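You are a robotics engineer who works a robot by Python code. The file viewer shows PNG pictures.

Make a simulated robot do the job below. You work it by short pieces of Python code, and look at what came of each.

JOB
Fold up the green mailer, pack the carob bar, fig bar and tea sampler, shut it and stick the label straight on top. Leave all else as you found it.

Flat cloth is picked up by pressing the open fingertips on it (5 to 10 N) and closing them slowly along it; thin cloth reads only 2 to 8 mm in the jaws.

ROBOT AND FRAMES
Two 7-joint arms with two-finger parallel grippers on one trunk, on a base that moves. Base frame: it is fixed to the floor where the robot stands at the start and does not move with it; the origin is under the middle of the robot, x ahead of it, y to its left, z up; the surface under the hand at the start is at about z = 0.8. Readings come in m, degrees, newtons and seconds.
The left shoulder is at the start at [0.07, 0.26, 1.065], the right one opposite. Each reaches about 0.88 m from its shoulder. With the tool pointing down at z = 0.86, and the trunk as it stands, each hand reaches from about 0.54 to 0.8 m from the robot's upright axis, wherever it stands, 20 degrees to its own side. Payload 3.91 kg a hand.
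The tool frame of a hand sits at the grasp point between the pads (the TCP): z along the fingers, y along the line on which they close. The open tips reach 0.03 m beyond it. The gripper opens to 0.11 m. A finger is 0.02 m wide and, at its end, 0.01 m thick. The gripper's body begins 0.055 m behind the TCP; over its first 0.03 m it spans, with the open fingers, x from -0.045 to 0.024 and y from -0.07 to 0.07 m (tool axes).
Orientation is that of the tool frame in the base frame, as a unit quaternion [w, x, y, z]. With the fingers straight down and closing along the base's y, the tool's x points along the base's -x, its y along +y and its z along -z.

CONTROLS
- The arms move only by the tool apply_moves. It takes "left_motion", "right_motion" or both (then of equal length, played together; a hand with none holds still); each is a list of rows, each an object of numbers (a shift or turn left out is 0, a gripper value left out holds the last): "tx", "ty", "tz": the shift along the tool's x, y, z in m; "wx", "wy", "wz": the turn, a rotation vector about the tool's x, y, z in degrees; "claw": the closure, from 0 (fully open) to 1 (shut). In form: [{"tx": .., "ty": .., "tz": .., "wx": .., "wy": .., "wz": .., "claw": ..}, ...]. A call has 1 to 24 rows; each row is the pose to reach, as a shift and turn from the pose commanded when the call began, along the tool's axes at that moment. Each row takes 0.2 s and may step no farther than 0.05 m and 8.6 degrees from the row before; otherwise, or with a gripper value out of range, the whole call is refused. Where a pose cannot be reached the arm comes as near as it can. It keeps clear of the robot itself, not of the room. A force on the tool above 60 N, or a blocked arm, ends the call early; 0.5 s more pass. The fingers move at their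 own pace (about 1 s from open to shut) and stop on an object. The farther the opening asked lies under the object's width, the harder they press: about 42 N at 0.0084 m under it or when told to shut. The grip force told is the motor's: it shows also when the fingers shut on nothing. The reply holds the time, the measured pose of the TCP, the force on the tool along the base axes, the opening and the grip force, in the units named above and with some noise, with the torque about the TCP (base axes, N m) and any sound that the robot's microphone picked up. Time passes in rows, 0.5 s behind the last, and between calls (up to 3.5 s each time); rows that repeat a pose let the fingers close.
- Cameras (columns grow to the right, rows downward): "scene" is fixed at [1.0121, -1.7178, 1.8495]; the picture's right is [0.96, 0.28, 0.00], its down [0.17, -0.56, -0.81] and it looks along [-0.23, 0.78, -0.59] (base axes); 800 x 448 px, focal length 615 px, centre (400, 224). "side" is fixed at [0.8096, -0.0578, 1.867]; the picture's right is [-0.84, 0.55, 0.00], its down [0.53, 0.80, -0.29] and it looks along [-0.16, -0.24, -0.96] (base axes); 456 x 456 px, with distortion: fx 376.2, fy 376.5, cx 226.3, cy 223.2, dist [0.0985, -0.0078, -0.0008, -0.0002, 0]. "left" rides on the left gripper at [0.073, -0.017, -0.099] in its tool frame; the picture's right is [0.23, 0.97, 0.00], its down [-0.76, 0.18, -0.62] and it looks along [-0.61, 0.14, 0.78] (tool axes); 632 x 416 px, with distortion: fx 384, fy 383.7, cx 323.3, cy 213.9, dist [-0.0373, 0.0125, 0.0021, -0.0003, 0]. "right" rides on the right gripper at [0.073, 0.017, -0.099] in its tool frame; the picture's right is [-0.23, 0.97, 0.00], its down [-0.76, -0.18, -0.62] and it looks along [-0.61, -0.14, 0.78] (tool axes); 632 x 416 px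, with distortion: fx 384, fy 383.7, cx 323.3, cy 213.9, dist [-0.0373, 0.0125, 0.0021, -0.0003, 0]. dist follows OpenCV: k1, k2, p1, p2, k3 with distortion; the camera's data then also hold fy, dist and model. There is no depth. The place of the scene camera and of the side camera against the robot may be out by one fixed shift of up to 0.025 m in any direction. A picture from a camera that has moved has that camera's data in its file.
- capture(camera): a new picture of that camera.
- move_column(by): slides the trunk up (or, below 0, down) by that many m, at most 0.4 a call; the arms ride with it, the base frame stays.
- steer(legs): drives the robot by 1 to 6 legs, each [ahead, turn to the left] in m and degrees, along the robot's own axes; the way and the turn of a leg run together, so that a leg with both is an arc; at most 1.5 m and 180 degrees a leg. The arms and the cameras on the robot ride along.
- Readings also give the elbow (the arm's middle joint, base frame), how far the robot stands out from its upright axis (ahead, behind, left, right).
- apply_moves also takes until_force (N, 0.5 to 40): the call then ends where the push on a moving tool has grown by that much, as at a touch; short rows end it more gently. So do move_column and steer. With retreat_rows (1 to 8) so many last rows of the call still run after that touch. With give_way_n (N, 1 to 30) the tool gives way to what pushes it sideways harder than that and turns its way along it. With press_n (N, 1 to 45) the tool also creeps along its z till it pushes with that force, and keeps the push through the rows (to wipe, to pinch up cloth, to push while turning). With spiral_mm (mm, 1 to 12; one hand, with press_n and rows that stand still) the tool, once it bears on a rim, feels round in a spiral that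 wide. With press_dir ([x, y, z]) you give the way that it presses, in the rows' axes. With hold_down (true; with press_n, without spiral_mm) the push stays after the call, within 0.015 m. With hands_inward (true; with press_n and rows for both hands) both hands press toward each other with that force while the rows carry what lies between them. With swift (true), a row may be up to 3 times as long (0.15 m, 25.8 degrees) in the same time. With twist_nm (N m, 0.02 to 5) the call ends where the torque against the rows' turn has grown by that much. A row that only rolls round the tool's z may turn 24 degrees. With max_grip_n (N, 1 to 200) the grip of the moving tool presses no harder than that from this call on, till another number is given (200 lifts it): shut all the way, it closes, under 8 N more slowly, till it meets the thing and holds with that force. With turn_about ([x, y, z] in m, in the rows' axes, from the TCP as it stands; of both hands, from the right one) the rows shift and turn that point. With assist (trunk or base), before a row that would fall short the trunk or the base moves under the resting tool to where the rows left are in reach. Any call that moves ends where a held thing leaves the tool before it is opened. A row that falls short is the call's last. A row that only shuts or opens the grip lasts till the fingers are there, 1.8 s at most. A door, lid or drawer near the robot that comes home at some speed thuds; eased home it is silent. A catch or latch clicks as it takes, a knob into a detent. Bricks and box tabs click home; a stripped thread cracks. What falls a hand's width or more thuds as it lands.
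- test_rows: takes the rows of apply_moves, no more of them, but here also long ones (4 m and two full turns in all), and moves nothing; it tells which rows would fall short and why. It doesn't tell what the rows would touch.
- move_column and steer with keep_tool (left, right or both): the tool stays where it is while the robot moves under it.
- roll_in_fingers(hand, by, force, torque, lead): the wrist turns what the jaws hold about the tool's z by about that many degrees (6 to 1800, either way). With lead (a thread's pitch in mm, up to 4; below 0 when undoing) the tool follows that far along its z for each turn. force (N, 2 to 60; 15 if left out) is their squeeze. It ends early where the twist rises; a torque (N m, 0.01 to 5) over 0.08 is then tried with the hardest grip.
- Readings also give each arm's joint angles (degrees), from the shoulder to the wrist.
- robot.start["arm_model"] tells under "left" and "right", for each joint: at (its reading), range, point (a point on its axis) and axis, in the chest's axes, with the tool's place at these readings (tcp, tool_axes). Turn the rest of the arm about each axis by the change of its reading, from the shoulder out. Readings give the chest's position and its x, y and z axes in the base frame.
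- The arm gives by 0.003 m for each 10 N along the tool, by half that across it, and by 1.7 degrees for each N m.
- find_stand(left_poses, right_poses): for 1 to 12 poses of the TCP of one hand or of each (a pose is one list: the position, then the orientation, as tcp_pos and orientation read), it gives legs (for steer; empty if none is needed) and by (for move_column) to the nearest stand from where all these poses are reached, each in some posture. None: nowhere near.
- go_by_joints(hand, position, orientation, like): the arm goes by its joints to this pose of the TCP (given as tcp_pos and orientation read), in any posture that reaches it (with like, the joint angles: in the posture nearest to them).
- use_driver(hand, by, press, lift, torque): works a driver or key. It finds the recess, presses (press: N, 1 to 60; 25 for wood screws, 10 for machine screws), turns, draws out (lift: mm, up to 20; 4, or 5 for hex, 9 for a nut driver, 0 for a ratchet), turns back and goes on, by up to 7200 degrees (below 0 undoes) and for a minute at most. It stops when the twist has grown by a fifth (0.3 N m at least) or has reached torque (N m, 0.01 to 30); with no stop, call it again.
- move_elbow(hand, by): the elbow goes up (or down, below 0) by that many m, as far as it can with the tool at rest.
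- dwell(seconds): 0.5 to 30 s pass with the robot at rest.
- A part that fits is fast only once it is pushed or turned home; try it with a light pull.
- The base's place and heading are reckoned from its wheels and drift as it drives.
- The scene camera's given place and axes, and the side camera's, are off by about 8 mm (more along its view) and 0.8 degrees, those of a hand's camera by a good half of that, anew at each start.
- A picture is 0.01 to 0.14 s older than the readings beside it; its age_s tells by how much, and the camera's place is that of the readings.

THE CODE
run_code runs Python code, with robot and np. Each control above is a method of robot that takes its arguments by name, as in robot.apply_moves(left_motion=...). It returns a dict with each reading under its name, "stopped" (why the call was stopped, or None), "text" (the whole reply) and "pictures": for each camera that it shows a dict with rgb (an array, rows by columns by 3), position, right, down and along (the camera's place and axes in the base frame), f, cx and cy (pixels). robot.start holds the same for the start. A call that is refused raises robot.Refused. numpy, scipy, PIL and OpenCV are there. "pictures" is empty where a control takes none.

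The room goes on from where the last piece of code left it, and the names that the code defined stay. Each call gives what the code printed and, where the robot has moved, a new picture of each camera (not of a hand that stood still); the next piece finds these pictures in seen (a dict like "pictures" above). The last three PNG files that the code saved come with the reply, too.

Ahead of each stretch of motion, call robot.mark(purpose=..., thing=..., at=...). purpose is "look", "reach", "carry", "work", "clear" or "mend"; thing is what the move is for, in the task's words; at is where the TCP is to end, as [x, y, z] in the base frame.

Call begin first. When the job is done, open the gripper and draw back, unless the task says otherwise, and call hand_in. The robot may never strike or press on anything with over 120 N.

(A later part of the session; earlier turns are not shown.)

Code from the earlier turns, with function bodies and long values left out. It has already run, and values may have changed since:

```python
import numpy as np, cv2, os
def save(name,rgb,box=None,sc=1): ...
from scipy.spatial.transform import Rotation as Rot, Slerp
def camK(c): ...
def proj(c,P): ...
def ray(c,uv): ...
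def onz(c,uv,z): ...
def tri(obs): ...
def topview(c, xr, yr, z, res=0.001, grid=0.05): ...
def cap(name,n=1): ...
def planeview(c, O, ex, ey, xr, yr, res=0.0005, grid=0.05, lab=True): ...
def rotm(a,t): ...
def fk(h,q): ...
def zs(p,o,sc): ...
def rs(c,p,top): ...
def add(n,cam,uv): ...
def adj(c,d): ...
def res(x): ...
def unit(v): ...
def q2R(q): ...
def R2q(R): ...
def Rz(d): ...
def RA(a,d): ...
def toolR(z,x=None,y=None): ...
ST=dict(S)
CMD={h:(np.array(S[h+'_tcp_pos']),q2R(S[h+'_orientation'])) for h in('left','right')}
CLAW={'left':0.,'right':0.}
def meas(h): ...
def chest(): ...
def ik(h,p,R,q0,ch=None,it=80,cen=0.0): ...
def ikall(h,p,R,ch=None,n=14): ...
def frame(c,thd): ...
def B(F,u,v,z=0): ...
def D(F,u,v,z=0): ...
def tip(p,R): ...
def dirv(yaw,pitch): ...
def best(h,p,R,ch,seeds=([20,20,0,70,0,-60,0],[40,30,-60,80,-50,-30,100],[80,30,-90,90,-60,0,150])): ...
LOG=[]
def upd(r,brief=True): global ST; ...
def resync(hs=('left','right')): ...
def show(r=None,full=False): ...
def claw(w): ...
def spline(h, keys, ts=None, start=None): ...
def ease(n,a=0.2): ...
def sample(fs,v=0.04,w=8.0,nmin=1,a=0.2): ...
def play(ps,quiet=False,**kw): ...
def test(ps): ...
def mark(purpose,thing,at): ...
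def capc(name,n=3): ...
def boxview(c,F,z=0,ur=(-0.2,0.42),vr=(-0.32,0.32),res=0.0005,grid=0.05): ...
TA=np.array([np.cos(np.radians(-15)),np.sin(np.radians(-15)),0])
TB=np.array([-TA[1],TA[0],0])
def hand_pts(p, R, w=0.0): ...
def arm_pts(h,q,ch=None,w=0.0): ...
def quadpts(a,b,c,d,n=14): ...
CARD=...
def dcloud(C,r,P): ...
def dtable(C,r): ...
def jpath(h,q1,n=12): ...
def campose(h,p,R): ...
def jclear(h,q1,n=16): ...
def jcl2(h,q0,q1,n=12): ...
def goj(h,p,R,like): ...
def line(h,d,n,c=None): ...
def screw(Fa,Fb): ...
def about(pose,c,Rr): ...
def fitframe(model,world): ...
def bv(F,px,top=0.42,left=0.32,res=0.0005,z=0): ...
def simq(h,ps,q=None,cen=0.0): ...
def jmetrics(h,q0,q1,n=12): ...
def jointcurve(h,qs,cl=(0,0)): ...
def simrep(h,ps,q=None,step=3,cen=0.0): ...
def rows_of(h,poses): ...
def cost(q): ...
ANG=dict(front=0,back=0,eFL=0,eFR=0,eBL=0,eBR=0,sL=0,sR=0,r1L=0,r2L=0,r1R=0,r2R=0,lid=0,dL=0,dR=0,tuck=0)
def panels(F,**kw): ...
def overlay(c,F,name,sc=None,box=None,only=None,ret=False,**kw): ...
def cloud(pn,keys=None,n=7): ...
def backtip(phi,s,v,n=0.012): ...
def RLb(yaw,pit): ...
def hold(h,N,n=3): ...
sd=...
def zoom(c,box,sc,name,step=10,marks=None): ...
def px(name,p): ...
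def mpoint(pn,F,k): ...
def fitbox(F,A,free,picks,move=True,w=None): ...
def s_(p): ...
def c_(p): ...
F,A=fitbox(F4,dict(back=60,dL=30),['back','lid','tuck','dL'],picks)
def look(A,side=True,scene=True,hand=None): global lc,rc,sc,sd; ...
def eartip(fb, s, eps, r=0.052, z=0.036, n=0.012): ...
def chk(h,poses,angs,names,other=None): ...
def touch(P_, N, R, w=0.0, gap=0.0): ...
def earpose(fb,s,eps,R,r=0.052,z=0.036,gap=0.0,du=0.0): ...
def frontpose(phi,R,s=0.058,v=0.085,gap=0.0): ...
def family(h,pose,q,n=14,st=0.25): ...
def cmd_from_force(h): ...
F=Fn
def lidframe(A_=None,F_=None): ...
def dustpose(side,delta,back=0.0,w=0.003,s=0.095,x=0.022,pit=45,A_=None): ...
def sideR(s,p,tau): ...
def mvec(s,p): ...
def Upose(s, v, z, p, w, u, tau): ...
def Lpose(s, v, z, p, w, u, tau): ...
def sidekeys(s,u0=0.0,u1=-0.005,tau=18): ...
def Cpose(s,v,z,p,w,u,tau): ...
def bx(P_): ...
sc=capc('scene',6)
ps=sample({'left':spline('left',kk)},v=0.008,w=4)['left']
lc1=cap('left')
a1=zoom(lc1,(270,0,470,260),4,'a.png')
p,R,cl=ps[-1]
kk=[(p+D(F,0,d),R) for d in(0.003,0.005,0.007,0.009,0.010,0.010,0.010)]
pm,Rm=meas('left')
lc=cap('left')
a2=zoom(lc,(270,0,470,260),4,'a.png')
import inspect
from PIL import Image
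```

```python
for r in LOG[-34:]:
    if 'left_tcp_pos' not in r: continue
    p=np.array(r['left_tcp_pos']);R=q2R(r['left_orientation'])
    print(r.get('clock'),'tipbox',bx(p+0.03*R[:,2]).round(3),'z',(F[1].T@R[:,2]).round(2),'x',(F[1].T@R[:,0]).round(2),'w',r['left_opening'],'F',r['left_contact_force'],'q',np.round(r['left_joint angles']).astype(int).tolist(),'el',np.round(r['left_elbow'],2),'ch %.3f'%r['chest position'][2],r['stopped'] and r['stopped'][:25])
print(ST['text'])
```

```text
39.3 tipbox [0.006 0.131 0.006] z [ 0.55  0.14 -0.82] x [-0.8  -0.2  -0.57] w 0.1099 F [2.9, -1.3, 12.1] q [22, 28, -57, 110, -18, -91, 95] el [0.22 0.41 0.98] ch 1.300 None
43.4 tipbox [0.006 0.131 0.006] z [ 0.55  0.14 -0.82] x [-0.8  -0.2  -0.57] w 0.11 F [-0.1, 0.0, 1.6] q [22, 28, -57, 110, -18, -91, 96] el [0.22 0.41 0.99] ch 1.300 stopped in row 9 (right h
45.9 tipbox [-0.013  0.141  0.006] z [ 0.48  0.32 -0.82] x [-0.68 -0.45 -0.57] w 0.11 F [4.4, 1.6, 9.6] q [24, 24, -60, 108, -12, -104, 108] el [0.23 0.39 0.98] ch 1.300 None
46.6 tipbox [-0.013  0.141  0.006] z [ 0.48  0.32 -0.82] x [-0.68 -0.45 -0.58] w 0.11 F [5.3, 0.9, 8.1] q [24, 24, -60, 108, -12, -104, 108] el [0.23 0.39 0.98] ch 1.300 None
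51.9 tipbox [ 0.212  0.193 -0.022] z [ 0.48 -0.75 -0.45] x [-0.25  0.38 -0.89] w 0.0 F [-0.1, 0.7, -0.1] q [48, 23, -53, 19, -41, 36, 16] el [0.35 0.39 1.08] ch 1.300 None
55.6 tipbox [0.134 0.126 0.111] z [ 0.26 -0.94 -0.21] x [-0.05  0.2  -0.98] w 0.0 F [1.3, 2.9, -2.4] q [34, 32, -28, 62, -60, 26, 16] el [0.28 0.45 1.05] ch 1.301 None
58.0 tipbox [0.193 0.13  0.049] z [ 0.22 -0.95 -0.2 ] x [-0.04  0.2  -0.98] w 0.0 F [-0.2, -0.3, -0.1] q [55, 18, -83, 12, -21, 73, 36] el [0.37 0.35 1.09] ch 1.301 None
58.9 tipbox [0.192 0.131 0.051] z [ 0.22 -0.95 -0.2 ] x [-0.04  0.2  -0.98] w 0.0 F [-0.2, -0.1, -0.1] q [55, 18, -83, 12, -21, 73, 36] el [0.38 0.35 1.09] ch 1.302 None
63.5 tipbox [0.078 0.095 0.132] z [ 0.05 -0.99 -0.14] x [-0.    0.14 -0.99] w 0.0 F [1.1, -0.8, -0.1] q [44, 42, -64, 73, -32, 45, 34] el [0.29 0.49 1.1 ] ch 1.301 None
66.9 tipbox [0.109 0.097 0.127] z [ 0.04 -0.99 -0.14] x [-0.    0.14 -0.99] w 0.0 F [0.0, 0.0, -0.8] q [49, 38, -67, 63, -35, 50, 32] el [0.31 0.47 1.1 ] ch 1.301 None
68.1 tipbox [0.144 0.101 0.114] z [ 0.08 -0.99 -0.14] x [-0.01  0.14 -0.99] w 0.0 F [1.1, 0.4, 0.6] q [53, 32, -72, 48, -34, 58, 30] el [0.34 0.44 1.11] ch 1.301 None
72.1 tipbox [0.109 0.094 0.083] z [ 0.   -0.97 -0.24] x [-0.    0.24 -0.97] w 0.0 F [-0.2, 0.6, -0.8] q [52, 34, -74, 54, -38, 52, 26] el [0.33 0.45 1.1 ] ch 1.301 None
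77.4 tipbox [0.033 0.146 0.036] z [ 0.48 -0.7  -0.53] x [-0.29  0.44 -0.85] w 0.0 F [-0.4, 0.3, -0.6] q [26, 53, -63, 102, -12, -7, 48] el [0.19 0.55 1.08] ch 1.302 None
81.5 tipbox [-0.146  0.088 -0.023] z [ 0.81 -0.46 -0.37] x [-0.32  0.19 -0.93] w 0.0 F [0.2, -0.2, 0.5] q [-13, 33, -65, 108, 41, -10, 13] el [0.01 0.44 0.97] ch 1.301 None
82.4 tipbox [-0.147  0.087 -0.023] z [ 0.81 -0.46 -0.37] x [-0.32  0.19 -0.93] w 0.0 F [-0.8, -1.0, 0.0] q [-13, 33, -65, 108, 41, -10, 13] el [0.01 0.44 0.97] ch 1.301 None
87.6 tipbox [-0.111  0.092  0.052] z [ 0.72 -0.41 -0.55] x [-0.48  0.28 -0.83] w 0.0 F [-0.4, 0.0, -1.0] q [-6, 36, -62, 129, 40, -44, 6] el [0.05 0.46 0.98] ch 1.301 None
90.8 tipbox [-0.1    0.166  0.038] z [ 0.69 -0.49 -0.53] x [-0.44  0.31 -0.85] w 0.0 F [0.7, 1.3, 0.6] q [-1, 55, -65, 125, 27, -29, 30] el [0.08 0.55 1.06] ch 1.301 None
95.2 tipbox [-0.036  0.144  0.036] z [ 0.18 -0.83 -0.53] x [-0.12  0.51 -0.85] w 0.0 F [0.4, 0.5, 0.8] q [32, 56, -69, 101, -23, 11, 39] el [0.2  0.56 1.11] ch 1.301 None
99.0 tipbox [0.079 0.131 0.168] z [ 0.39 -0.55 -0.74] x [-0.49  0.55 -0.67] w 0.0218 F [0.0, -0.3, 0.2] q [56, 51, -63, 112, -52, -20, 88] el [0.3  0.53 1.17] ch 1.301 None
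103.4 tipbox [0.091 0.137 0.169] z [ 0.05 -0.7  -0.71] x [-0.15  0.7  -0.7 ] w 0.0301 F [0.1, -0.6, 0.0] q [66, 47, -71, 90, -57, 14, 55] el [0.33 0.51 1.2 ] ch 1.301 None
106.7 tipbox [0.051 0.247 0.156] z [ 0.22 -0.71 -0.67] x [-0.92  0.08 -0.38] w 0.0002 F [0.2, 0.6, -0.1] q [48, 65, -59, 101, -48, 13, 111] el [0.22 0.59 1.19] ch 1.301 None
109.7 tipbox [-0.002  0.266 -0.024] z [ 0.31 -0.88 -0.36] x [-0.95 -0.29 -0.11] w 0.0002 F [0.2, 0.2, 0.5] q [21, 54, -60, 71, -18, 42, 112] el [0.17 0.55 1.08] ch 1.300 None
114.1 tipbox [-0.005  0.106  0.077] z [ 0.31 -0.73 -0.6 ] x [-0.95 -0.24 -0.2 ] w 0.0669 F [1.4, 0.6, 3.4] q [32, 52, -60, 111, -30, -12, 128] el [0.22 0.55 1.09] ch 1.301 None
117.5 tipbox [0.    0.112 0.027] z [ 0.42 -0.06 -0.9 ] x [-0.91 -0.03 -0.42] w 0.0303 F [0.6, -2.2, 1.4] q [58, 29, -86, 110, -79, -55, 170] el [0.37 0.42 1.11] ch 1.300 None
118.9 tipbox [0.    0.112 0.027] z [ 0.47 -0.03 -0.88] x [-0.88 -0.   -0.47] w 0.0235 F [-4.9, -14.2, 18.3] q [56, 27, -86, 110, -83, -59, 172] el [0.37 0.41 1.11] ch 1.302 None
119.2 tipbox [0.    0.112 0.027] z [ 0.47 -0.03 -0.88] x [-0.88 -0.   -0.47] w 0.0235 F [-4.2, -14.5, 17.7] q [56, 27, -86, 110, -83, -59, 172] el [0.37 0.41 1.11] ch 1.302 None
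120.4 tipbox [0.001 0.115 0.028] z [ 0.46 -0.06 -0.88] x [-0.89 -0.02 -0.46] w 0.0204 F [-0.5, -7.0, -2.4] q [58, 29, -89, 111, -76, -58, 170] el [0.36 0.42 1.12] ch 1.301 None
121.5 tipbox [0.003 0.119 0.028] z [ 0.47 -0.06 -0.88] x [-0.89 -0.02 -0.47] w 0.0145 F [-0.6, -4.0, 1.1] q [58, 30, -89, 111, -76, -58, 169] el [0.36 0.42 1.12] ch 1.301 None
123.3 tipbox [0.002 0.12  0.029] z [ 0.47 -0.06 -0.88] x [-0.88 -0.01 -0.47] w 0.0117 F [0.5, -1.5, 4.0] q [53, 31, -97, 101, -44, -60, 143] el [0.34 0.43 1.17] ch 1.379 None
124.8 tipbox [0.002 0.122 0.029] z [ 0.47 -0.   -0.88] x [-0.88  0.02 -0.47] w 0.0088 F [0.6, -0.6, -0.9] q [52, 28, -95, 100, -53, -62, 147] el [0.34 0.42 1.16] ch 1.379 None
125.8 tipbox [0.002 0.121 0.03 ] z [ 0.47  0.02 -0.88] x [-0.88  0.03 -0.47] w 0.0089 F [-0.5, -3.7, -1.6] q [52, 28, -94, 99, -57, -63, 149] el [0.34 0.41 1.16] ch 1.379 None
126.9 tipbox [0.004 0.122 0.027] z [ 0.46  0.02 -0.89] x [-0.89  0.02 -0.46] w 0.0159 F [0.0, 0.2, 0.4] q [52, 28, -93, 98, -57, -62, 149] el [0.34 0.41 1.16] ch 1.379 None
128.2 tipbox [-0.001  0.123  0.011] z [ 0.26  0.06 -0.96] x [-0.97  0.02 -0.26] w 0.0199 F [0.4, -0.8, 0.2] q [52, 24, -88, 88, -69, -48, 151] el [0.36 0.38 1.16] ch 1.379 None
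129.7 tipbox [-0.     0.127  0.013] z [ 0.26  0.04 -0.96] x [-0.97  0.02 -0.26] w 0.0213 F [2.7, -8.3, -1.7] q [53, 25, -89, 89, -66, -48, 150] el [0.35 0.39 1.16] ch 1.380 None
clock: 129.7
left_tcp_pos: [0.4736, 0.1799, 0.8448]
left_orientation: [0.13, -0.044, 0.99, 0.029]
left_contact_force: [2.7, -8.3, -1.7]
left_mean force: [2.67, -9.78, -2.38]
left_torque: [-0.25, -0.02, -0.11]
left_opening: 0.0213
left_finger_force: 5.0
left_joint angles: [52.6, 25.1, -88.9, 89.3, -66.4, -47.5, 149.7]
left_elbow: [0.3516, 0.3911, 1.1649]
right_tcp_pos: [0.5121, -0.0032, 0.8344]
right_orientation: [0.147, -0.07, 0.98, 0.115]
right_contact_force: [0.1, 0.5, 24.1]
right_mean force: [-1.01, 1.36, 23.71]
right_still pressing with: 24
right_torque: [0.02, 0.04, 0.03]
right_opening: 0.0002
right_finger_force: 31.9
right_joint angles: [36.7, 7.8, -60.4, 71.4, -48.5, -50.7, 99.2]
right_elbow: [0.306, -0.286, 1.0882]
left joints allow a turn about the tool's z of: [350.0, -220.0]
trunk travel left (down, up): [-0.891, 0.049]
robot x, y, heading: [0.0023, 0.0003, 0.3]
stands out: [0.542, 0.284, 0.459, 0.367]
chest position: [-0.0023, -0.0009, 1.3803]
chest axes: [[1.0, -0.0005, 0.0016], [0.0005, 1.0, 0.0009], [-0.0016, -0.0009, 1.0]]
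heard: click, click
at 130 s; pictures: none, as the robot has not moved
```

```python
F0=(F[0].copy(),F[1].copy())
def rightseq():
    s=-1;seq=[]
    for t in np.linspace(0,1,6): seq.append(earpose(1,s,142*t,RLb(86-28*t,32))+(1,))
    for t in np.linspace(0,1,6): seq.append(earpose(-1,s,142*t,RLb(38+44*t,32))+(1,))
    k_in,k_up,k_ov=sidekeys(s,tau=20)
    seq+=[Upose(s,0.27,0.02,32,0,0,20)]+k_up+k_ov+[Cpose(s,0.1225,0.0105,93.5,0.02,0,15)]
    return seq
qR=np.array(ST['right_joint angles']);qL=np.array(ST['left_joint angles'])
res=[]
for th in (5,-5,-15,-25,-35,-45):
  for cx,cy in ((0.48,0.08),(0.52,0.08),(0.48,0.14),(0.52,0.14),(0.56,0.14),(0.52,0.19),(0.56,0.19)):
    F=frame((cx,cy),th)
    seq=rightseq();out=simq('right',seq,qR,cen=0.1)
    dm=min(dcloud(*arm_pts('right',o[0],w=0.05),CARD) for o in out)
    kl=Cpose(1,0.122,0.02,90,0.0088,0,15);ol=simq('left',[kl],qL,cen=0.1)[0]
    pn=panels(F,**A);bs=pn['base']
    print(th,cx,cy,'card %.3f err %.4f marg %.0f'%(dm,max(o[1] for o in out),min(o[2] for o in out)),'| L',ol[0].round(0),'%.4f'%ol[1],'| base a_min %.3f b_max %.3f'%((bs@TA).min(),(bs@TB).max()),'flap end a',(pn['iR'][1:3]@TA).round(3))
F=F0
```

```text
5 0.48 0.08 card -0.035 err 0.0000 marg 21 | L [ 48.  31. -81.  95. -67. -49. 145.] 0.0000 | base a_min 0.326 b_max 0.343 flap end a [0.468 0.607]
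5 0.52 0.08 card 0.022 err 1.1847 marg 0 | L [ 50.  29. -80.  87. -64. -46. 138.] 0.0000 | base a_min 0.365 b_max 0.353 flap end a [0.506 0.645]
5 0.48 0.14 card -0.038 err 0.0000 marg 19 | L [ 47.  39. -81.  97. -61. -46. 137.] 0.0000 | base a_min 0.311 b_max 0.401 flap end a [0.452 0.591]
5 0.52 0.14 card -0.027 err 0.8189 marg 0 | L [ 50.  36. -81.  89. -59. -42. 132.] 0.0000 | base a_min 0.349 b_max 0.411 flap end a [0.491 0.63 ]
5 0.56 0.14 card -0.041 err 0.0437 marg 15 | L [ 52.  33. -80.  80. -58. -38. 127.] 0.0000 | base a_min 0.388 b_max 0.422 flap end a [0.529 0.668]
5 0.52 0.19 card -0.020 err 1.0153 marg 0 | L [ 50.  42. -81.  89. -55. -38. 127.] 0.0000 | base a_min 0.336 b_max 0.460 flap end a [0.478 0.617]
5 0.56 0.19 card -0.011 err 0.0490 marg 8 | L [ 53.  39. -81.  80. -55. -34. 122.] 0.0000 | base a_min 0.375 b_max 0.470 flap end a [0.516 0.656]
-5 0.48 0.08 card -0.040 err 0.0000 marg 24 | L [ 50.  32. -84.  92. -61. -44. 130.] 0.0000 | base a_min 0.343 b_max 0.335 flap end a [0.418 0.564]
-5 0.52 0.08 card -0.033 err 0.0000 marg 23 | L [ 53.  29. -83.  83. -59. -40. 125.] 0.0000 | base a_min 0.382 b_max 0.345 flap end a [0.457 0.602]
-5 0.48 0.14 card -0.010 err 0.0000 marg 19 | L [ 50.  39. -84.  94. -55. -40. 123.] 0.0000 | base a_min 0.328 b_max 0.393 flap end a [0.402 0.548]
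-5 0.52 0.14 card -0.026 err 0.0000 marg 17 | L [ 53.  36. -84.  85. -55. -36. 119.] 0.0000 | base a_min 0.366 b_max 0.403 flap end a [0.441 0.587]
-5 0.56 0.14 card -0.041 err 0.0000 marg 15 | L [ 55.  33. -84.  75. -54. -31. 115.] 0.0000 | base a_min 0.405 b_max 0.414 flap end a [0.48  0.625]
-5 0.52 0.19 card -0.013 err 0.0000 marg 11 | L [ 53.  42. -84.  85. -51. -32. 114.] 0.0000 | base a_min 0.353 b_max 0.452 flap end a [0.428 0.574]
-5 0.56 0.19 card -0.016 err 0.0006 marg 8 | L [ 55.  38. -84.  75. -51. -27. 110.] 0.0000 | base a_min 0.392 b_max 0.462 flap end a [0.467 0.612]
-15 0.48 0.08 card -0.039 err 0.0000 marg 22 | L [ 53.  31. -86.  88. -56. -38. 117.] 0.0000 | base a_min 0.363 b_max 0.323 flap end a [0.369 0.517]
-15 0.52 0.08 card -0.029 err 0.0000 marg 22 | L [ 56.  28. -86.  79. -55. -33. 112.] 0.0000 | base a_min 0.402 b_max 0.333 flap end a [0.408 0.556]
-15 0.48 0.14 card 0.015 err 0.0000 marg 19 | L [ 53.  39. -87.  89. -52. -34. 111.] 0.0000 | base a_min 0.347 b_max 0.381 flap end a [0.353 0.501]
-15 0.52 0.14 card 0.009 err 0.0000 marg 16 | L [ 56.  35. -87.  80. -52. -29. 107.] 0.0000 | base a_min 0.386 b_max 0.391 flap end a [0.392 0.54 ]
-15 0.56 0.14 card 0.013 err 0.0000 marg 14 | L [ 58.  31. -87.  70. -51. -24. 103.] 0.0000 | base a_min 0.425 b_max 0.402 flap end a [0.431 0.579]
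-15 0.52 0.19 card 0.042 err 0.0000 marg 10 | L [ 56.  40. -87.  80. -49. -26. 103.] 0.0000 | base a_min 0.373 b_max 0.440 flap end a [0.379 0.527]
-15 0.56 0.19 card 0.030 err 0.0000 marg 7 | L [ 58.  36. -87.  69. -49. -21.  99.] 0.0000 | base a_min 0.412 b_max 0.450 flap end a [0.418 0.566]
-25 0.48 0.08 card 0.002 err 0.0000 marg 19 | L [ 56.  30. -89.  83. -53. -32. 105.] 0.0000 | base a_min 0.343 b_max 0.335 flap end a [0.322 0.468]
-25 0.52 0.08 card -0.027 err 0.0000 marg 21 | L [ 58.  26. -89.  74. -52. -27. 101.] 0.0000 | base a_min 0.382 b_max 0.345 flap end a [0.361 0.507]
-25 0.48 0.14 card 0.025 err 0.0000 marg 17 | L [ 56.  37. -89.  84. -50. -28. 100.] 0.0000 | base a_min 0.328 b_max 0.393 flap end a [0.307 0.452]
-25 0.52 0.14 card 0.018 err 0.0000 marg 15 | L [ 58.  33. -89.  75. -50. -23.  96.] 0.0000 | base a_min 0.366 b_max 0.403 flap end a [0.345 0.491]
-25 0.56 0.14 card 0.017 err 0.0000 marg 13 | L [ 60.  28. -90.  63. -50. -17.  91.] 0.0000 | base a_min 0.405 b_max 0.414 flap end a [0.384 0.53 ]
-25 0.52 0.19 card 0.054 err 0.0000 marg 8 | L [ 58.  38. -90.  74. -48. -19.  92.] 0.0000 | base a_min 0.353 b_max 0.452 flap end a [0.332 0.478]
-25 0.56 0.19 card 0.050 err 0.0000 marg 5 | L [ 60.  33. -90.  62. -48. -14.  87.] 0.0000 | base a_min 0.392 b_max 0.462 flap end a [0.371 0.517]
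-35 0.48 0.08 card 0.053 err 0.0000 marg 15 | L [ 58.  28. -91.  78. -51. -26.  94.] 0.0000 | base a_min 0.326 b_max 0.343 flap end a [0.279 0.418]
-35 0.52 0.08 card 0.022 err 0.0000 marg 18 | L [ 60.  24. -91.  67. -51. -20.  89.] 0.0000 | base a_min 0.365 b_max 0.353 flap end a [0.318 0.457]
-35 0.48 0.14 card 0.069 err 0.0000 marg 14 | L [ 58.  34. -91.  79. -49. -22.  89.] 0.0000 | base a_min 0.311 b_max 0.401 flap end a [0.264 0.403]
-35 0.52 0.14 card 0.048 err 0.0000 marg 12 | L [ 60.  30. -92.  68. -49. -16.  85.] 0.0000 | base a_min 0.349 b_max 0.411 flap end a [0.302 0.441]
-35 0.56 0.14 card 0.037 err 0.0000 marg 9 | L [ 63.  24. -93.  55. -49. -10.  80.] 0.0000 | base a_min 0.388 b_max 0.422 flap end a [0.341 0.48 ]
-35 0.52 0.19 card 0.086 err 0.0000 marg 4 | L [ 60.  35. -92.  67. -47. -13.  81.] 0.0000 | base a_min 0.336 b_max 0.460 flap end a [0.289 0.428]
-35 0.56 0.19 card 0.073 err 0.0000 marg 2 | L [ 63.  28. -93.  54. -48.  -6.  76.] 0.0000 | base a_min 0.375 b_max 0.470 flap end a [0.328 0.467]
-45 0.48 0.08 card 0.094 err 0.1125 marg 0 | L [ 61.  25. -93.  72. -50. -19.  84.] 0.0000 | base a_min 0.313 b_max 0.347 flap end a [0.241 0.369]
-45 0.52 0.08 card 0.074 err 0.0000 marg 11 | L [ 63.  20. -94.  60. -50. -13.  79.] 0.0000 | base a_min 0.352 b_max 0.357 flap end a [0.28  0.408]
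-45 0.48 0.14 card 0.125 err 0.0650 marg 0 | L [ 61.  31. -94.  73. -48. -16.  79.] 0.0000 | base a_min 0.297 b_max 0.405 flap end a [0.226 0.354]
-45 0.52 0.14 card 0.099 err 0.0000 marg 3 | L [ 63.  26. -94.  61. -49. -10.  75.] 0.0000 | base a_min 0.336 b_max 0.415 flap end a [0.264 0.392]
-45 0.56 0.14 card 0.078 err 0.0000 marg 4 | L [ 64.  19. -96.  45. -49.  -2.  69.] 0.0000 | base a_min 0.375 b_max 0.425 flap end a [0.303 0.431]
-45 0.52 0.19 card 0.119 err 0.0527 marg 0 | L [ 63.  31. -95.  60. -48.  -6.  71.] 0.0000 | base a_min 0.323 b_max 0.463 flap end a [0.251 0.379]
-45 0.56 0.19 card 0.105 err 0.0484 marg 0 | L [ 65.  23. -97.  43. -48.   2.  66.] 0.0000 | base a_min 0.362 b_max 0.474 flap end a [0.29  0.418]
at 130 s; pictures: none, as the robot has not moved
```

```python
for th,cx,cy in((-35,0.50,0.11),(-38,0.505,0.105)):
    F=frame((cx,cy),th);print(th,cx,cy)
    seq=rightseq();simrep('right',seq,qR,step=1,cen=0.1)
    pn=panels(F,**A);print('base a',(pn['base']@TA).round(3),'b',(pn['base']@TB).round(3),'flap a',(pn['iR']@TA).round(3))
F=F0
```

```text
-35 0.5 0.11
   0 [ 28.  37. -82.  94.   5. -14.  43.] 0.0000 [ 0.22 -0.47  1.1 ] card 0.043 table 0.021
   1 [ 22.  35. -79.  98.  11. -22.  38.] 0.0000 [ 0.2  -0.45  1.08] card 0.080 table 0.021
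   2 [ 17.  30. -77.  99.  18. -28.  32.] 0.0000 [ 0.17 -0.43  1.06] card 0.120 table 0.021
   3 [ 13.  24. -75.  97.  25. -32.  27.] 0.0000 [ 0.16 -0.39  1.03] card 0.159 table 0.021
   4 [ 12.  17. -73.  93.  30. -35.  23.] 0.0000 [ 0.16 -0.34  1.02] card 0.175 table 0.021
   5 [ 12.  11. -71.  88.  35. -36.  21.] 0.0000 [ 0.16 -0.31  1.01] card 0.177 table 0.021
   6 [-14.  -3. -69.  90.  67. -18.  -4.] 0.0000 [-0.01 -0.21  1.01] card 0.293 table 0.039
   7 [-12.   4. -66.  96.  56. -23.  -4.] 0.0000 [ 0.   -0.26  1.01] card 0.260 table 0.034
   8 [ -7.  10. -65.  98.  45. -29.   1.] 0.0000 [ 0.04 -0.3   1.  ] card 0.242 table 0.034
   9 [ -1.  14. -65.  99.  32. -31.   8.] 0.0000 [ 0.08 -0.32  1.01] card 0.236 table 0.034
   10 [  5.  16. -66.  97.  20. -31.  15.] 0.0000 [ 0.11 -0.34  1.01] card 0.206 table 0.029
   11 [ 10.  16. -66.  94.   8. -29.  19.] 0.0000 [ 0.14 -0.34  1.02] card 0.181 table 0.022
   12 [-19.  27. -44. 105.  14. -15.  88.] 0.0000 [-0.02 -0.41  1.05] card 0.140 table -0.008
   13 [-18.  26. -45. 100.  14.  -2.  92.] 0.0000 [-0.02 -0.41  1.04] card 0.141 table -0.006
   14 [-17.  26. -46. 109.  15. -12.  90.] 0.0000 [-0.01 -0.41  1.04] card 0.165 table 0.034
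   15 [-14.  23. -48. 111.  16. -19.  87.] 0.0000 [ 0.   -0.39  1.03] card 0.190 table 0.053
   16 [ -9.  18. -50. 108.  17. -23.  86.] 0.0000 [ 0.03 -0.35  1.01] card 0.205 table 0.057
   17 [ -5.  13. -52. 104.  18. -27.  84.] 0.0000 [ 0.05 -0.32  1.01] card 0.224 table 0.054
   18 [ -1.   8. -54. 105.  25. -45.  75.] 0.0000 [ 0.08 -0.29  1.  ] card 0.239 table 0.051
   19 [  9.   3. -64. 100.  48. -68.  58.] 0.0000 [ 0.14 -0.25  1.01] card 0.201 table 0.050
   20 [ 24.   0. -79.  90.  57. -88.  60.] 0.0000 [ 0.23 -0.23  1.04] card 0.161 table 0.048
   21 [ 26.  -3. -78.  83.  47. -95.  65.] 0.0000 [ 0.24 -0.21  1.04] card 0.167 table 0.036
   22 [ 26.  -4. -76.  78.  41. -98.  68.] 0.0000 [ 0.24 -0.2   1.05] card 0.174 table 0.026
   23 [ 23.  -6. -67.  76.  35. -98.  64.] 0.0000 [ 0.22 -0.2   1.04] card 0.182 table 0.010
base a [0.338 0.488 0.571 0.421] b [0.149 0.094 0.322 0.377] flap a [0.313 0.291 0.43  0.458]
-38 0.505 0.105
   0 [ 27.  38. -83.  96.   9. -17.  43.] 0.0000 [ 0.22 -0.47  1.1 ] card 0.054 table 0.021
   1 [ 21.  35. -80.  99.  15. -24.  37.] 0.0000 [ 0.19 -0.45  1.08] card 0.092 table 0.021
   2 [ 16.  30. -78. 100.  22. -30.  31.] 0.0000 [ 0.17 -0.42  1.05] card 0.132 table 0.021
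   3 [ 13.  23. -75.  97.  29. -34.  25.] 0.0000 [ 0.15 -0.38  1.03] card 0.171 table 0.021
   4 [ 12.  16. -73.  93.  34. -36.  21.] 0.0000 [ 0.15 -0.33  1.02] card 0.179 table 0.021
   5 [ 12.  10. -71.  88.  39. -37.  19.] 0.0000 [ 0.15 -0.3   1.01] card 0.181 table 0.021
   6 [-15.  -6. -68.  87.  69. -16.  -4.] 0.0000 [-0.01 -0.19  1.02] card 0.302 table 0.040
   7 [-13.   1. -65.  94.  58. -22.  -5.] 0.0000 [-0.   -0.24  1.01] card 0.268 table 0.034
   8 [ -8.   7. -64.  97.  47. -27.  -1.] 0.0000 [ 0.03 -0.28  1.  ] card 0.249 table 0.034
   9 [ -2.  12. -64.  98.  36. -31.   5.] 0.0000 [ 0.07 -0.31  1.  ] card 0.240 table 0.034
   10 [  3.  14. -65.  96.  23. -31.  12.] 0.0000 [ 0.1  -0.33  1.01] card 0.216 table 0.032
   11 [  8.  15. -65.  94.  12. -30.  17.] 0.0000 [ 0.13 -0.33  1.01] card 0.190 table 0.023
   12 [-21.  25. -44. 106.  17. -15.  86.] 0.0000 [-0.04 -0.4   1.04] card 0.149 table -0.008
   13 [-19.  24. -46. 100.  18.  -2.  91.] 0.0000 [-0.03 -0.4   1.04] card 0.151 table -0.006
   14 [-18.  25. -47. 109.  19. -12.  88.] 0.0000 [-0.02 -0.4   1.04] card 0.174 table 0.034
   15 [-15.  21. -49. 111.  21. -19.  85.] 0.0000 [-0.01 -0.37  1.03] card 0.202 table 0.053
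   16 [-10.  16. -51. 108.  22. -23.  83.] 0.0000 [ 0.02 -0.34  1.01] card 0.215 table 0.057
   17 [ -6.  11. -53. 104.  23. -27.  82.] 0.0000 [ 0.05 -0.31  1.  ] card 0.232 table 0.054
   18 [ -1.   7. -55. 104.  30. -45.  72.] 0.0000 [ 0.08 -0.28  1.  ] card 0.244 table 0.051
   19 [  9.   1. -65.  99.  55. -67.  53.] 0.0000 [ 0.14 -0.24  1.01] card 0.207 table 0.050
   20 [ 25.  -1. -81.  89.  62. -90.  60.] 0.0000 [ 0.23 -0.22  1.04] card 0.161 table 0.048
   21 [ 26.  -3. -79.  82.  50. -96.  67.] 0.0000 [ 0.24 -0.21  1.05] card 0.169 table 0.036
   22 [ 26.  -5. -77.  77.  42. -99.  70.] 0.0000 [ 0.24 -0.2   1.05] card 0.176 table 0.026
   23 [ 23.  -6. -67.  75.  36. -98.  66.] 0.0000 [ 0.22 -0.19  1.04] card 0.183 table 0.010
base a [0.34  0.487 0.582 0.434] b [0.152 0.089 0.313 0.375] flap a [0.311 0.285 0.421 0.452]
at 130 s; pictures: none, as the robot has not moved
```

```python
F=F0
A.update(back=88,front=88,tuck=0)
def inF(pose,Fa,Fb):
    Rr=Fb[1]@Fa[1].T
    return (Fb[0]+Rr@(pose[0]-Fa[0]),Rr@pose[1])+tuple(pose[2:])
def lerpF(Fa,Fb,t):
    piv,ang=screw(Fa,Fb);Rr=Rz(ang*t);piv=np.r_[piv[:2],Fa[0][2]]
    return (piv+Rr@(Fa[0]-piv),Rr@Fa[1])
def sm(t,a,b):
    x=np.clip((t-a)/(b-a),0,1);return x*x*(3-2*x)
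cmd_from_force('right')
F1=frame((0.502,0.108),-33)
kL=Cpose(1,0.122,0.013,90,0.0,0.0,15)
fl=spline('left',[kL[:2]+(0.85,),kL],ts=[0.6,1.0])
Rn=CMD['right'][1]
Rm=RLb(62,50)
keysR=[tip(B(F,0.018,-0.062,0.030),Rn),tip(B(F,0.015,-0.15,0.062),Rm),tip(B(F,0.052,-0.222,0.056),RLb(80,38)),tip(B(F,0.104,-0.222,0.042),RLb(86,32))]
fr=spline('right',keysR,ts=[0.2,0.52,0.8,1.0])
Ft=lambda t: lerpF(F0,F1,sm(t,0.2,1.0))
gl=lambda t: inF(fl(min(1,t/0.17)),F0,Ft(t))
gr=lambda t: inF(fr(np.clip((t-0.05)/0.95,0,1)),F0,Ft(t))
n=16;ts=np.arange(1,n+1)/n
ps={'left':[gl(t) for t in ts],'right':[gr(t) for t in ts]}
for h in ps:
    al=[CMD[h]]+ps[h];print(h,max(np.linalg.norm(b[0]-a[0]) for a,b in zip(al,al[1:])),max(np.degrees(Rot.from_matrix(b[1]@a[1].T).magnitude()) for a,b in zip(al,al[1:])))
chk('right',[fr(t) for t in np.linspace(0,1,12)],[{}]*12,['dR','eBR','eFR','front','lid','sR','iR'])
simrep('right',ps['right'],cen=0.1);simrep('left',ps['left'],cen=0.1)
test(ps)
```

```text
left 0.011389243128431524 4.524127472800507
right 0.02279194777052852 13.972170842336695
{} {'dR': 0.051, 'eBR': 0.059, 'eFR': 0.015, 'front': 0.002, 'lid': 0.046, 'sR': 0.052, 'iR': 0.089} table -0.003
{} {'dR': 0.053, 'eBR': 0.067, 'eFR': 0.027, 'front': 0.019, 'lid': 0.049, 'sR': 0.056, 'iR': 0.101} table 0.014
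{} {'dR': 0.053, 'eBR': 0.074, 'eFR': 0.038, 'front': 0.033, 'lid': 0.05, 'sR': 0.057, 'iR': 0.109} table 0.028
{} {'dR': 0.053, 'eBR': 0.069, 'eFR': 0.04, 'front': 0.038, 'lid': 0.053, 'sR': 0.054, 'iR': 0.11} table 0.039
{} {'dR': 0.057, 'eBR': 0.058, 'eFR': 0.038, 'front': 0.053, 'lid': 0.06, 'sR': 0.051, 'iR': 0.103} table 0.051
{} {'dR': 0.051, 'eBR': 0.057, 'eFR': 0.052, 'front': 0.054, 'lid': 0.062, 'sR': 0.058, 'iR': 0.084} table 0.060
{} {'dR': 0.06, 'eBR': 0.057, 'eFR': 0.054, 'front': 0.078, 'lid': 0.075, 'sR': 0.06, 'iR': 0.07} table 0.062
{} {'dR': 0.072, 'eBR': 0.049, 'eFR': 0.071, 'front': 0.112, 'lid': 0.091, 'sR': 0.059, 'iR': 0.059} table 0.061
{} {'dR': 0.081, 'eBR': 0.04, 'eFR': 0.096, 'front': 0.141, 'lid': 0.107, 'sR': 0.059, 'iR': 0.056} table 0.058
{} {'dR': 0.082, 'eBR': 0.032, 'eFR': 0.115, 'front': 0.161, 'lid': 0.111, 'sR': 0.059, 'iR': 0.052} table 0.054
{} {'dR': 0.083, 'eBR': 0.026, 'eFR': 0.131, 'front': 0.18, 'lid': 0.11, 'sR': 0.055, 'iR': 0.046} table 0.042
{} {'dR': 0.088, 'eBR': 0.029, 'eFR': 0.151, 'front': 0.201, 'lid': 0.112, 'sR': 0.051, 'iR': 0.043} table 0.027
   0 [ 36.   7. -59.  71. -48. -51.  97.] 0.0000 [ 0.3  -0.28  1.08] card 0.105 table -0.005
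   3 [ 33.   7. -50.  77. -57. -58.  99.] 0.0000 [ 0.29 -0.29  1.08] card 0.107 table 0.027
   6 [ 33.  24. -60.  95. -42. -44.  71.] 0.0000 [ 0.27 -0.39  1.09] card 0.085 table 0.053
   9 [ 26.  36. -62. 104. -28. -33.  49.] 0.0000 [ 0.22 -0.46  1.1 ] card 0.054 table 0.061
   12 [ 15.  42. -59. 105. -15. -21.  38.] 0.0000 [ 0.16 -0.49  1.09] card 0.065 table 0.055
   15 [ 15.  41. -57.  96. -12.  -8.  34.] 0.0000 [ 0.16 -0.49  1.09] card 0.026 table 0.027
   0 [ 47.  26. -80.  89. -68. -50. 144.] 0.0000 [0.33 0.4  1.15] card 0.447 table 0.014
   3 [ 41.  25. -67.  89. -71. -55. 137.] 0.0000 [0.31 0.4  1.12] card 0.447 table 0.015
   6 [ 40.  27. -65.  87. -67. -52. 122.] 0.0000 [0.3  0.41 1.12] card 0.464 table 0.015
   9 [ 43.  29. -68.  83. -60. -43. 104.] 0.0000 [0.31 0.42 1.14] card 0.489 table 0.015
   12 [ 48.  29. -71.  75. -57. -34.  88.] 0.0000 [0.33 0.42 1.16] card 0.509 table 0.015
   15 [ 50.  28. -73.  71. -56. -30.  81.] 0.0000 [0.34 0.41 1.16] card 0.517 table 0.015
every row is in reach
at 130 s; pictures: scene, side
```

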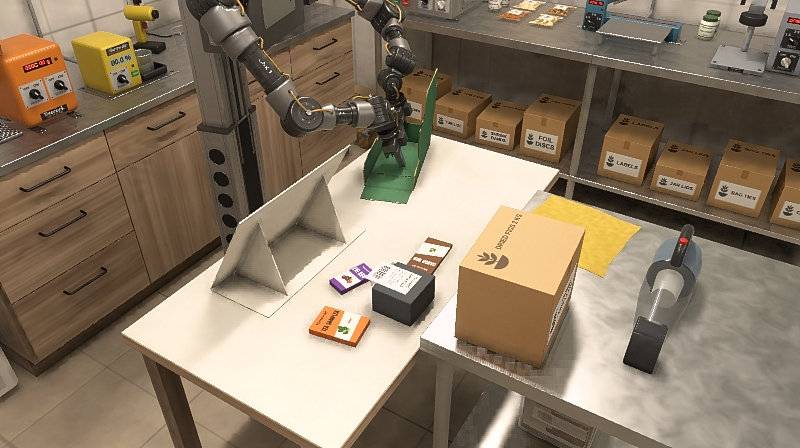

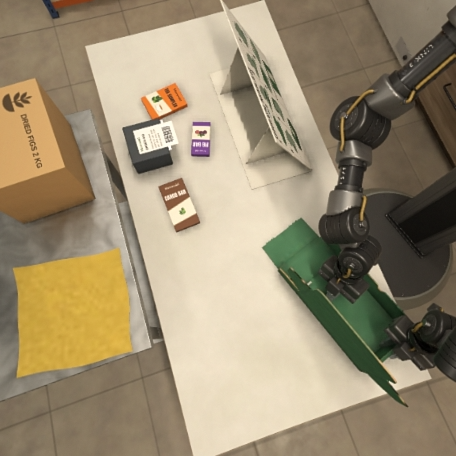

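```python
F=F0
F1=frame((0.508,0.120),-37)
keysR=[tip(B(F,0.018,-0.064,0.032),Rn),tip(B(F,0.015,-0.145,0.062),toolR(D(F,*dirv(58,54)),x=0.5*Rn[:,0]+0.5*RLb(58,54)[:,0])),tip(B(F,0.055,-0.212,0.056),RLb(77,39)),tip(B(F,0.102,-0.208,0.042),RLb(84,32))]
fr=spline('right',keysR,ts=[0.14,0.5,0.8,1.0])
Ft=lambda t: lerpF(F0,F1,sm(t,0.17,0.92))
gl=lambda t: inF(fl(min(1,t/0.17)),F0,Ft(t))
gr=lambda t: inF(fr(np.clip((t-0.05)/0.95,0,1)),F0,Ft(t))
n=16;ts=np.arange(1,n+1)/n
ps={'left':[gl(t) for t in ts],'right':[gr(t) for t in ts]}
for h in ps:
    al=[CMD[h]]+ps[h];print(h,max(np.linalg.norm(b[0]-a[0]) for a,b in zip(al,al[1:])),max(np.degrees(Rot.from_matrix(b[1]@a[1].T).magnitude()) for a,b in zip(al,al[1:])))
chk('right',[fr(t) for t in np.linspace(0,1,12)],[{}]*12,['dR','eBR','eFR','front','lid'])
print(simrep('right',ps['right'],cen=0.1)[:2]);print(simrep('right',ps['right'],cen=0.0,step=0)[:2]);simrep('left',ps['left'],cen=0.1,step=15)
pn=panels(F1,**A);print('base a',(pn['base']@TA).round(3),'b',(pn['base']@TB).round(3))
r=robot.test_rows(**{h+'_motion':rows_of(h,ps[h]) for h in ps});print(r['text'])
```

```text
left 0.01412030373495655 5.317228649391082
right 0.019723145558632152 8.467338062269668
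{} {'dR': 0.051, 'eBR': 0.059, 'eFR': 0.015, 'front': 0.002, 'lid': 0.046} table -0.003
{} {'dR': 0.053, 'eBR': 0.071, 'eFR': 0.034, 'front': 0.028, 'lid': 0.049} table 0.023
{} {'dR': 0.052, 'eBR': 0.072, 'eFR': 0.044, 'front': 0.041, 'lid': 0.051} table 0.037
{} {'dR': 0.053, 'eBR': 0.064, 'eFR': 0.049, 'front': 0.049, 'lid': 0.054} table 0.047
{} {'dR': 0.055, 'eBR': 0.059, 'eFR': 0.05, 'front': 0.063, 'lid': 0.061} table 0.055
{} {'dR': 0.056, 'eBR': 0.059, 'eFR': 0.059, 'front': 0.071, 'lid': 0.066} table 0.060
{} {'dR': 0.06, 'eBR': 0.057, 'eFR': 0.068, 'front': 0.079, 'lid': 0.075} table 0.061
{} {'dR': 0.068, 'eBR': 0.046, 'eFR': 0.072, 'front': 0.103, 'lid': 0.087} table 0.060
{} {'dR': 0.073, 'eBR': 0.034, 'eFR': 0.088, 'front': 0.137, 'lid': 0.099} table 0.058
{} {'dR': 0.074, 'eBR': 0.023, 'eFR': 0.105, 'front': 0.157, 'lid': 0.101} table 0.054
{} {'dR': 0.074, 'eBR': 0.015, 'eFR': 0.121, 'front': 0.173, 'lid': 0.099} table 0.044
{} {'dR': 0.077, 'eBR': 0.015, 'eFR': 0.138, 'front': 0.188, 'lid': 0.098} table 0.027
   0 [ 36.   7. -59.  71. -48. -51.  97.] 0.0000 [ 0.3  -0.28  1.08] card 0.104 table -0.004
   3 [ 33.   9. -49.  80. -60. -57. 101.] 0.0000 [ 0.29 -0.3   1.08] card 0.105 table 0.035
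   6 [ 28.  21. -51.  96. -51. -52.  94.] 0.0000 [ 0.25 -0.37  1.07] card 0.095 table 0.051
   9 [ 18.  31. -58. 108. -21. -48.  65.] 0.0000 [ 0.19 -0.43  1.06] card 0.100 table 0.056
   12 [ 12.  36. -62. 109.  -1. -35.  35.] 0.0000 [ 0.15 -0.46  1.07] card 0.106 table 0.055
   15 [ 13.  37. -60.  99.  -4. -17.  34.] 0.0000 [ 0.15 -0.47  1.07] card 0.062 table 0.027
(0.06187034629753739, np.float64(1.991522174535144e-05))
(0.060587365522518255, np.float64(1.7405672247523348e-05))
   0 [ 47.  26. -80.  89. -68. -50. 144.] 0.0000 [0.33 0.4  1.15] card 0.447 table 0.014
   15 [ 52.  28. -74.  67. -55. -26.  75.] 0.0000 [0.35 0.41 1.17] card 0.530 table 0.015
base a [0.34  0.488 0.579 0.431] b [0.165 0.105 0.33  0.39 ]
every row is in reach
at 130 s; pictures: scene, side
```

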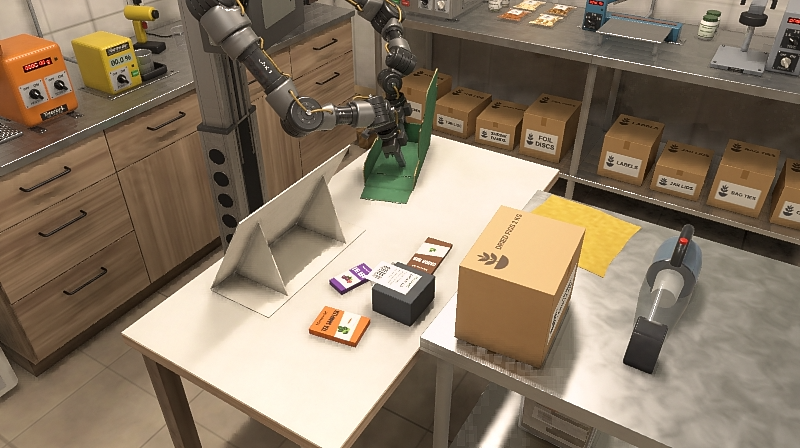

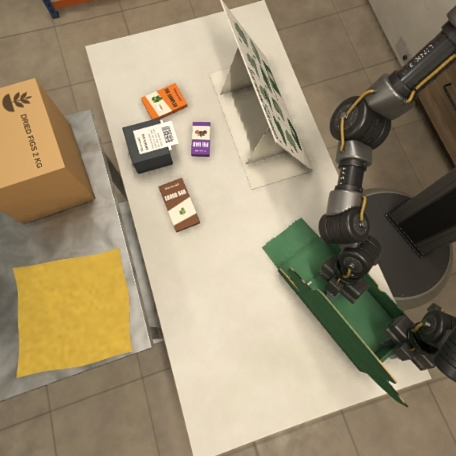

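```python
ps['left']=[(p,R,(0.83 if i==0 else 1.0)) for i,(p,R,c) in enumerate(ps['left'])]
mark('reach','green mailer: back right ear (left hand holds and turns the box)',ps['right'][-1][0])
r=play(ps)
F=F1
look(A,hand='right')
```

```text
t 134.2 stopped: None
left joints allow a turn about the tool's z of: [290.0, -240.0] | right joints allow a turn about the tool's z of: [180.0, -230.0] | heard: click, click
left tip [0.5806 0.2177 0.8163] err [-0.9  0.3  0.3] 0.2 F [-0.4, 0.5, 0.4] T [0.16, -0.08, 0.01] open 0.0087 41.9 q [62, 29, -96, 71, -47, -17, 88] elb [0.3724, 0.4119, 1.2124]
right tip [ 0.4611 -0.1103  0.8406] err [-3.  -2.6 -4.1] 0.8 F [-0.6, 0.4, 0.4] T [0.01, 0.03, 0.02] open 0.0002 31.9 q [18, 40, -70, 99, 2, -17, 38] elb [0.178, -0.4791, 1.0875]
at 134 s; pictures: scene, right, left, side, a.png, b.png, c.png
```

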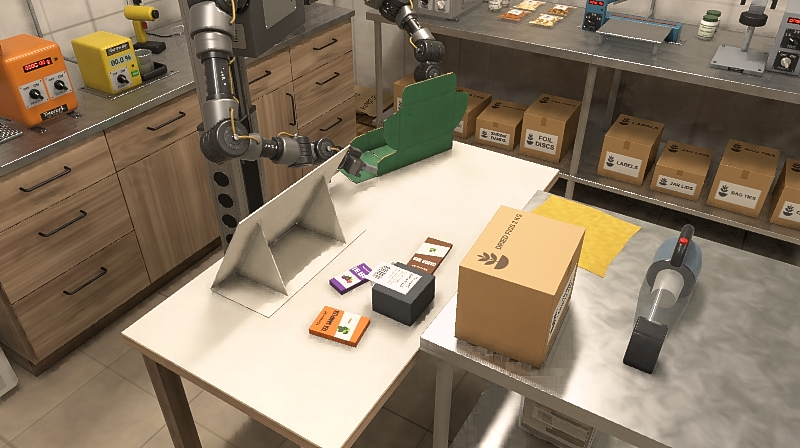

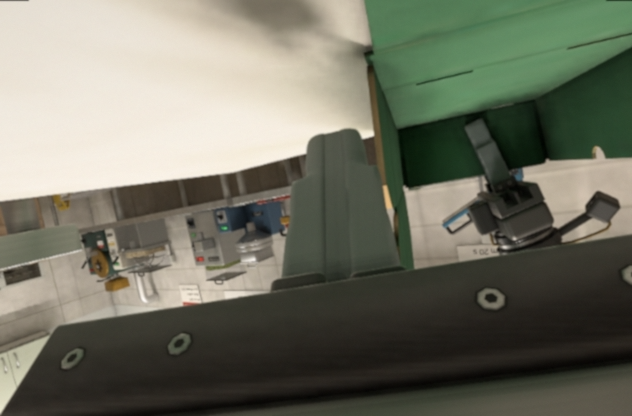

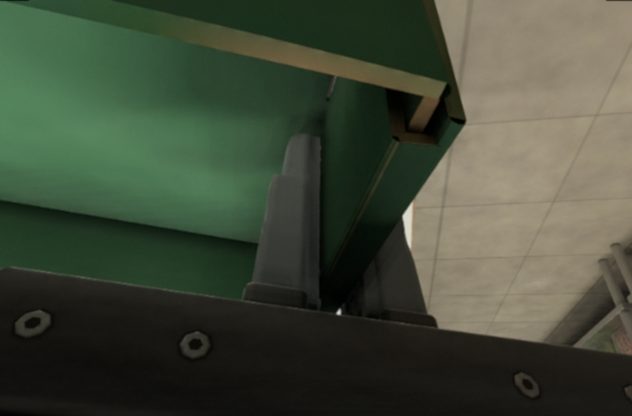

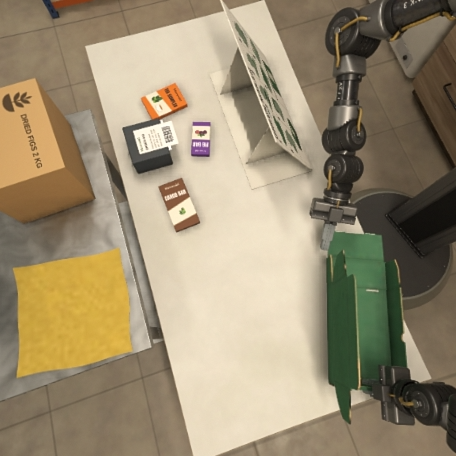

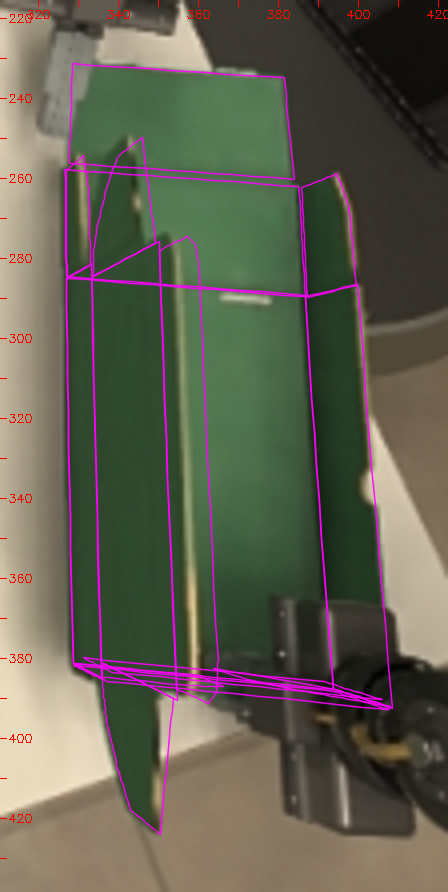

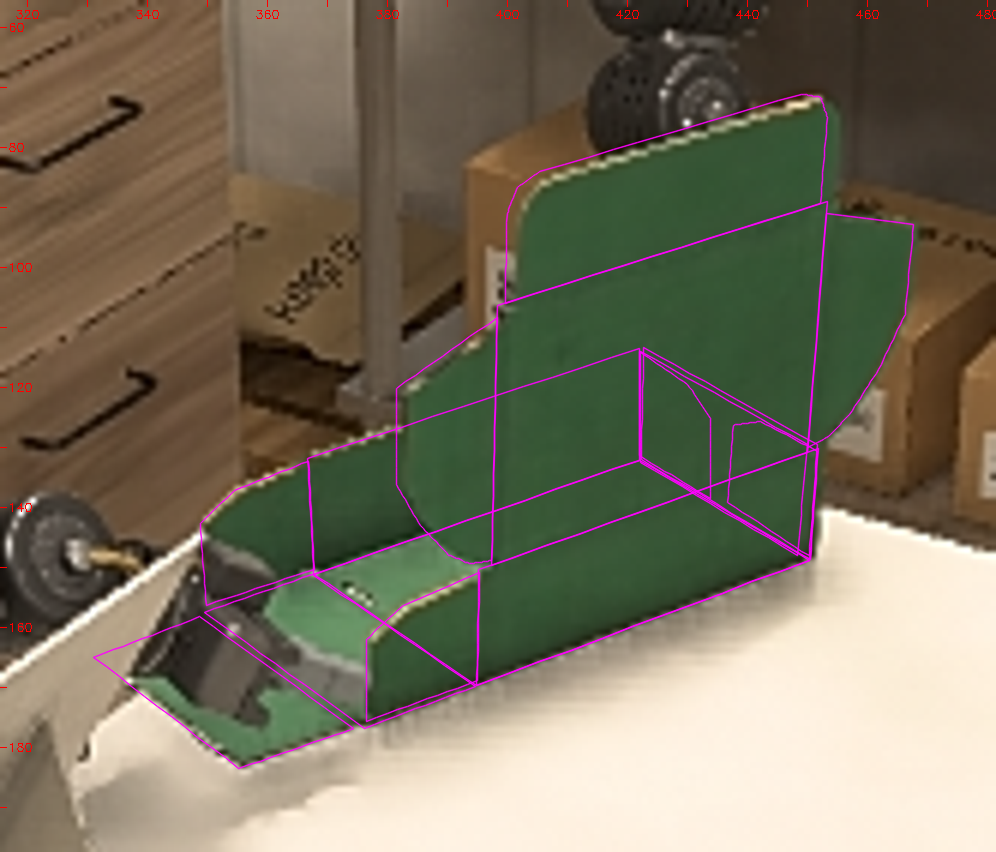

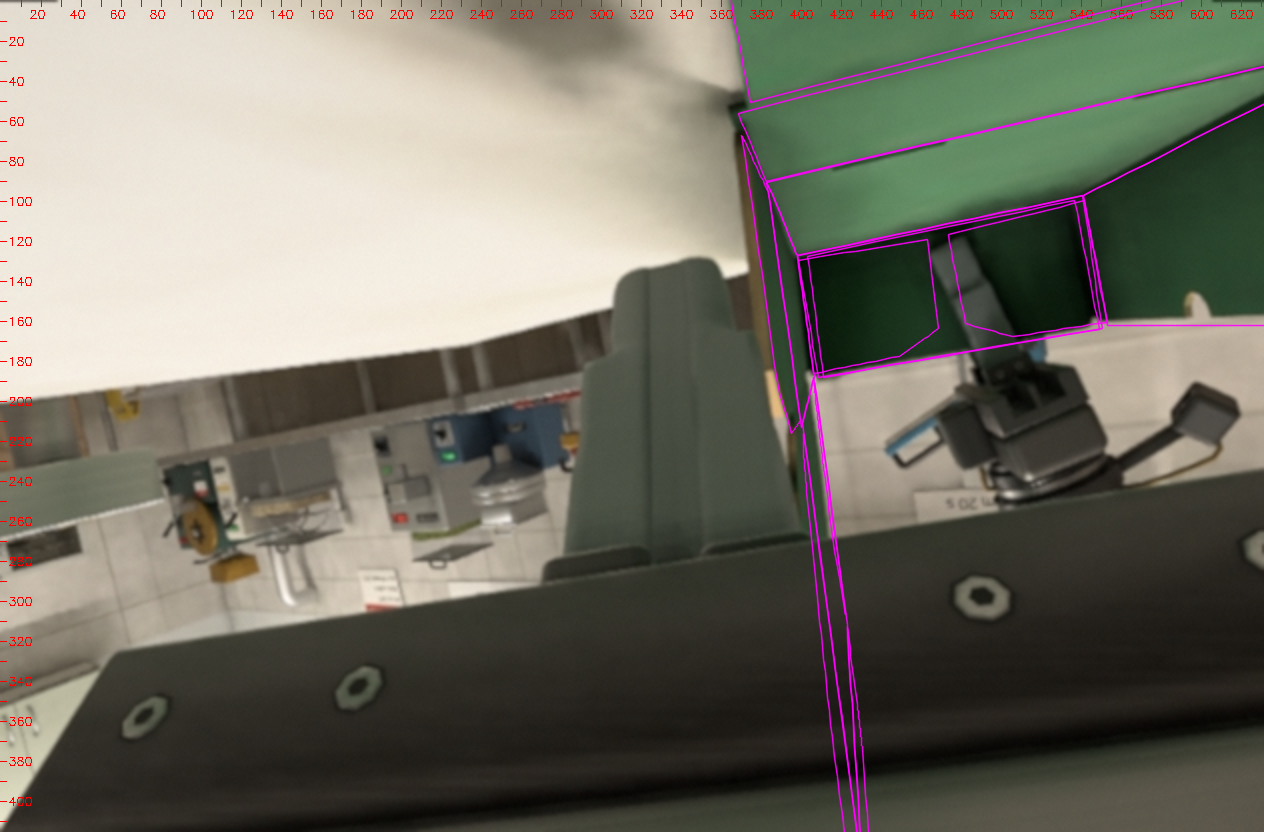

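```python
print(r['text'][-400:])
resync(('right',))
lc=cap('left',4)
c2=dict(lc);g=np.clip((lc['rgb']/255.)**0.55*255,0,255).astype(np.uint8);c2['rgb']=g
zoom(c2,(270,20,480,200),5,'c.png')
zoom(sd,(330,350,420,430),10,'a.png')
```

```text
0.4791, 1.0875]
left joints allow a turn about the tool's z of: [290.0, -240.0]
right joints allow a turn about the tool's z of: [180.0, -230.0]
trunk travel left (down, up): [-0.891, 0.049]
robot x, y, heading: [0.0023, 0.0003, 0.3]
stands out: [0.615, 0.284, 0.488, 0.559]
chest position: [-0.0013, 0.0003, 1.3802]
chest axes: [[1.0, 0.0, 0.0], [0.0, 1.0, 0.0], [0.0, 0.0, 1.0]]
heard: click, click
at 134 s; pictures: c.png, a.png
```

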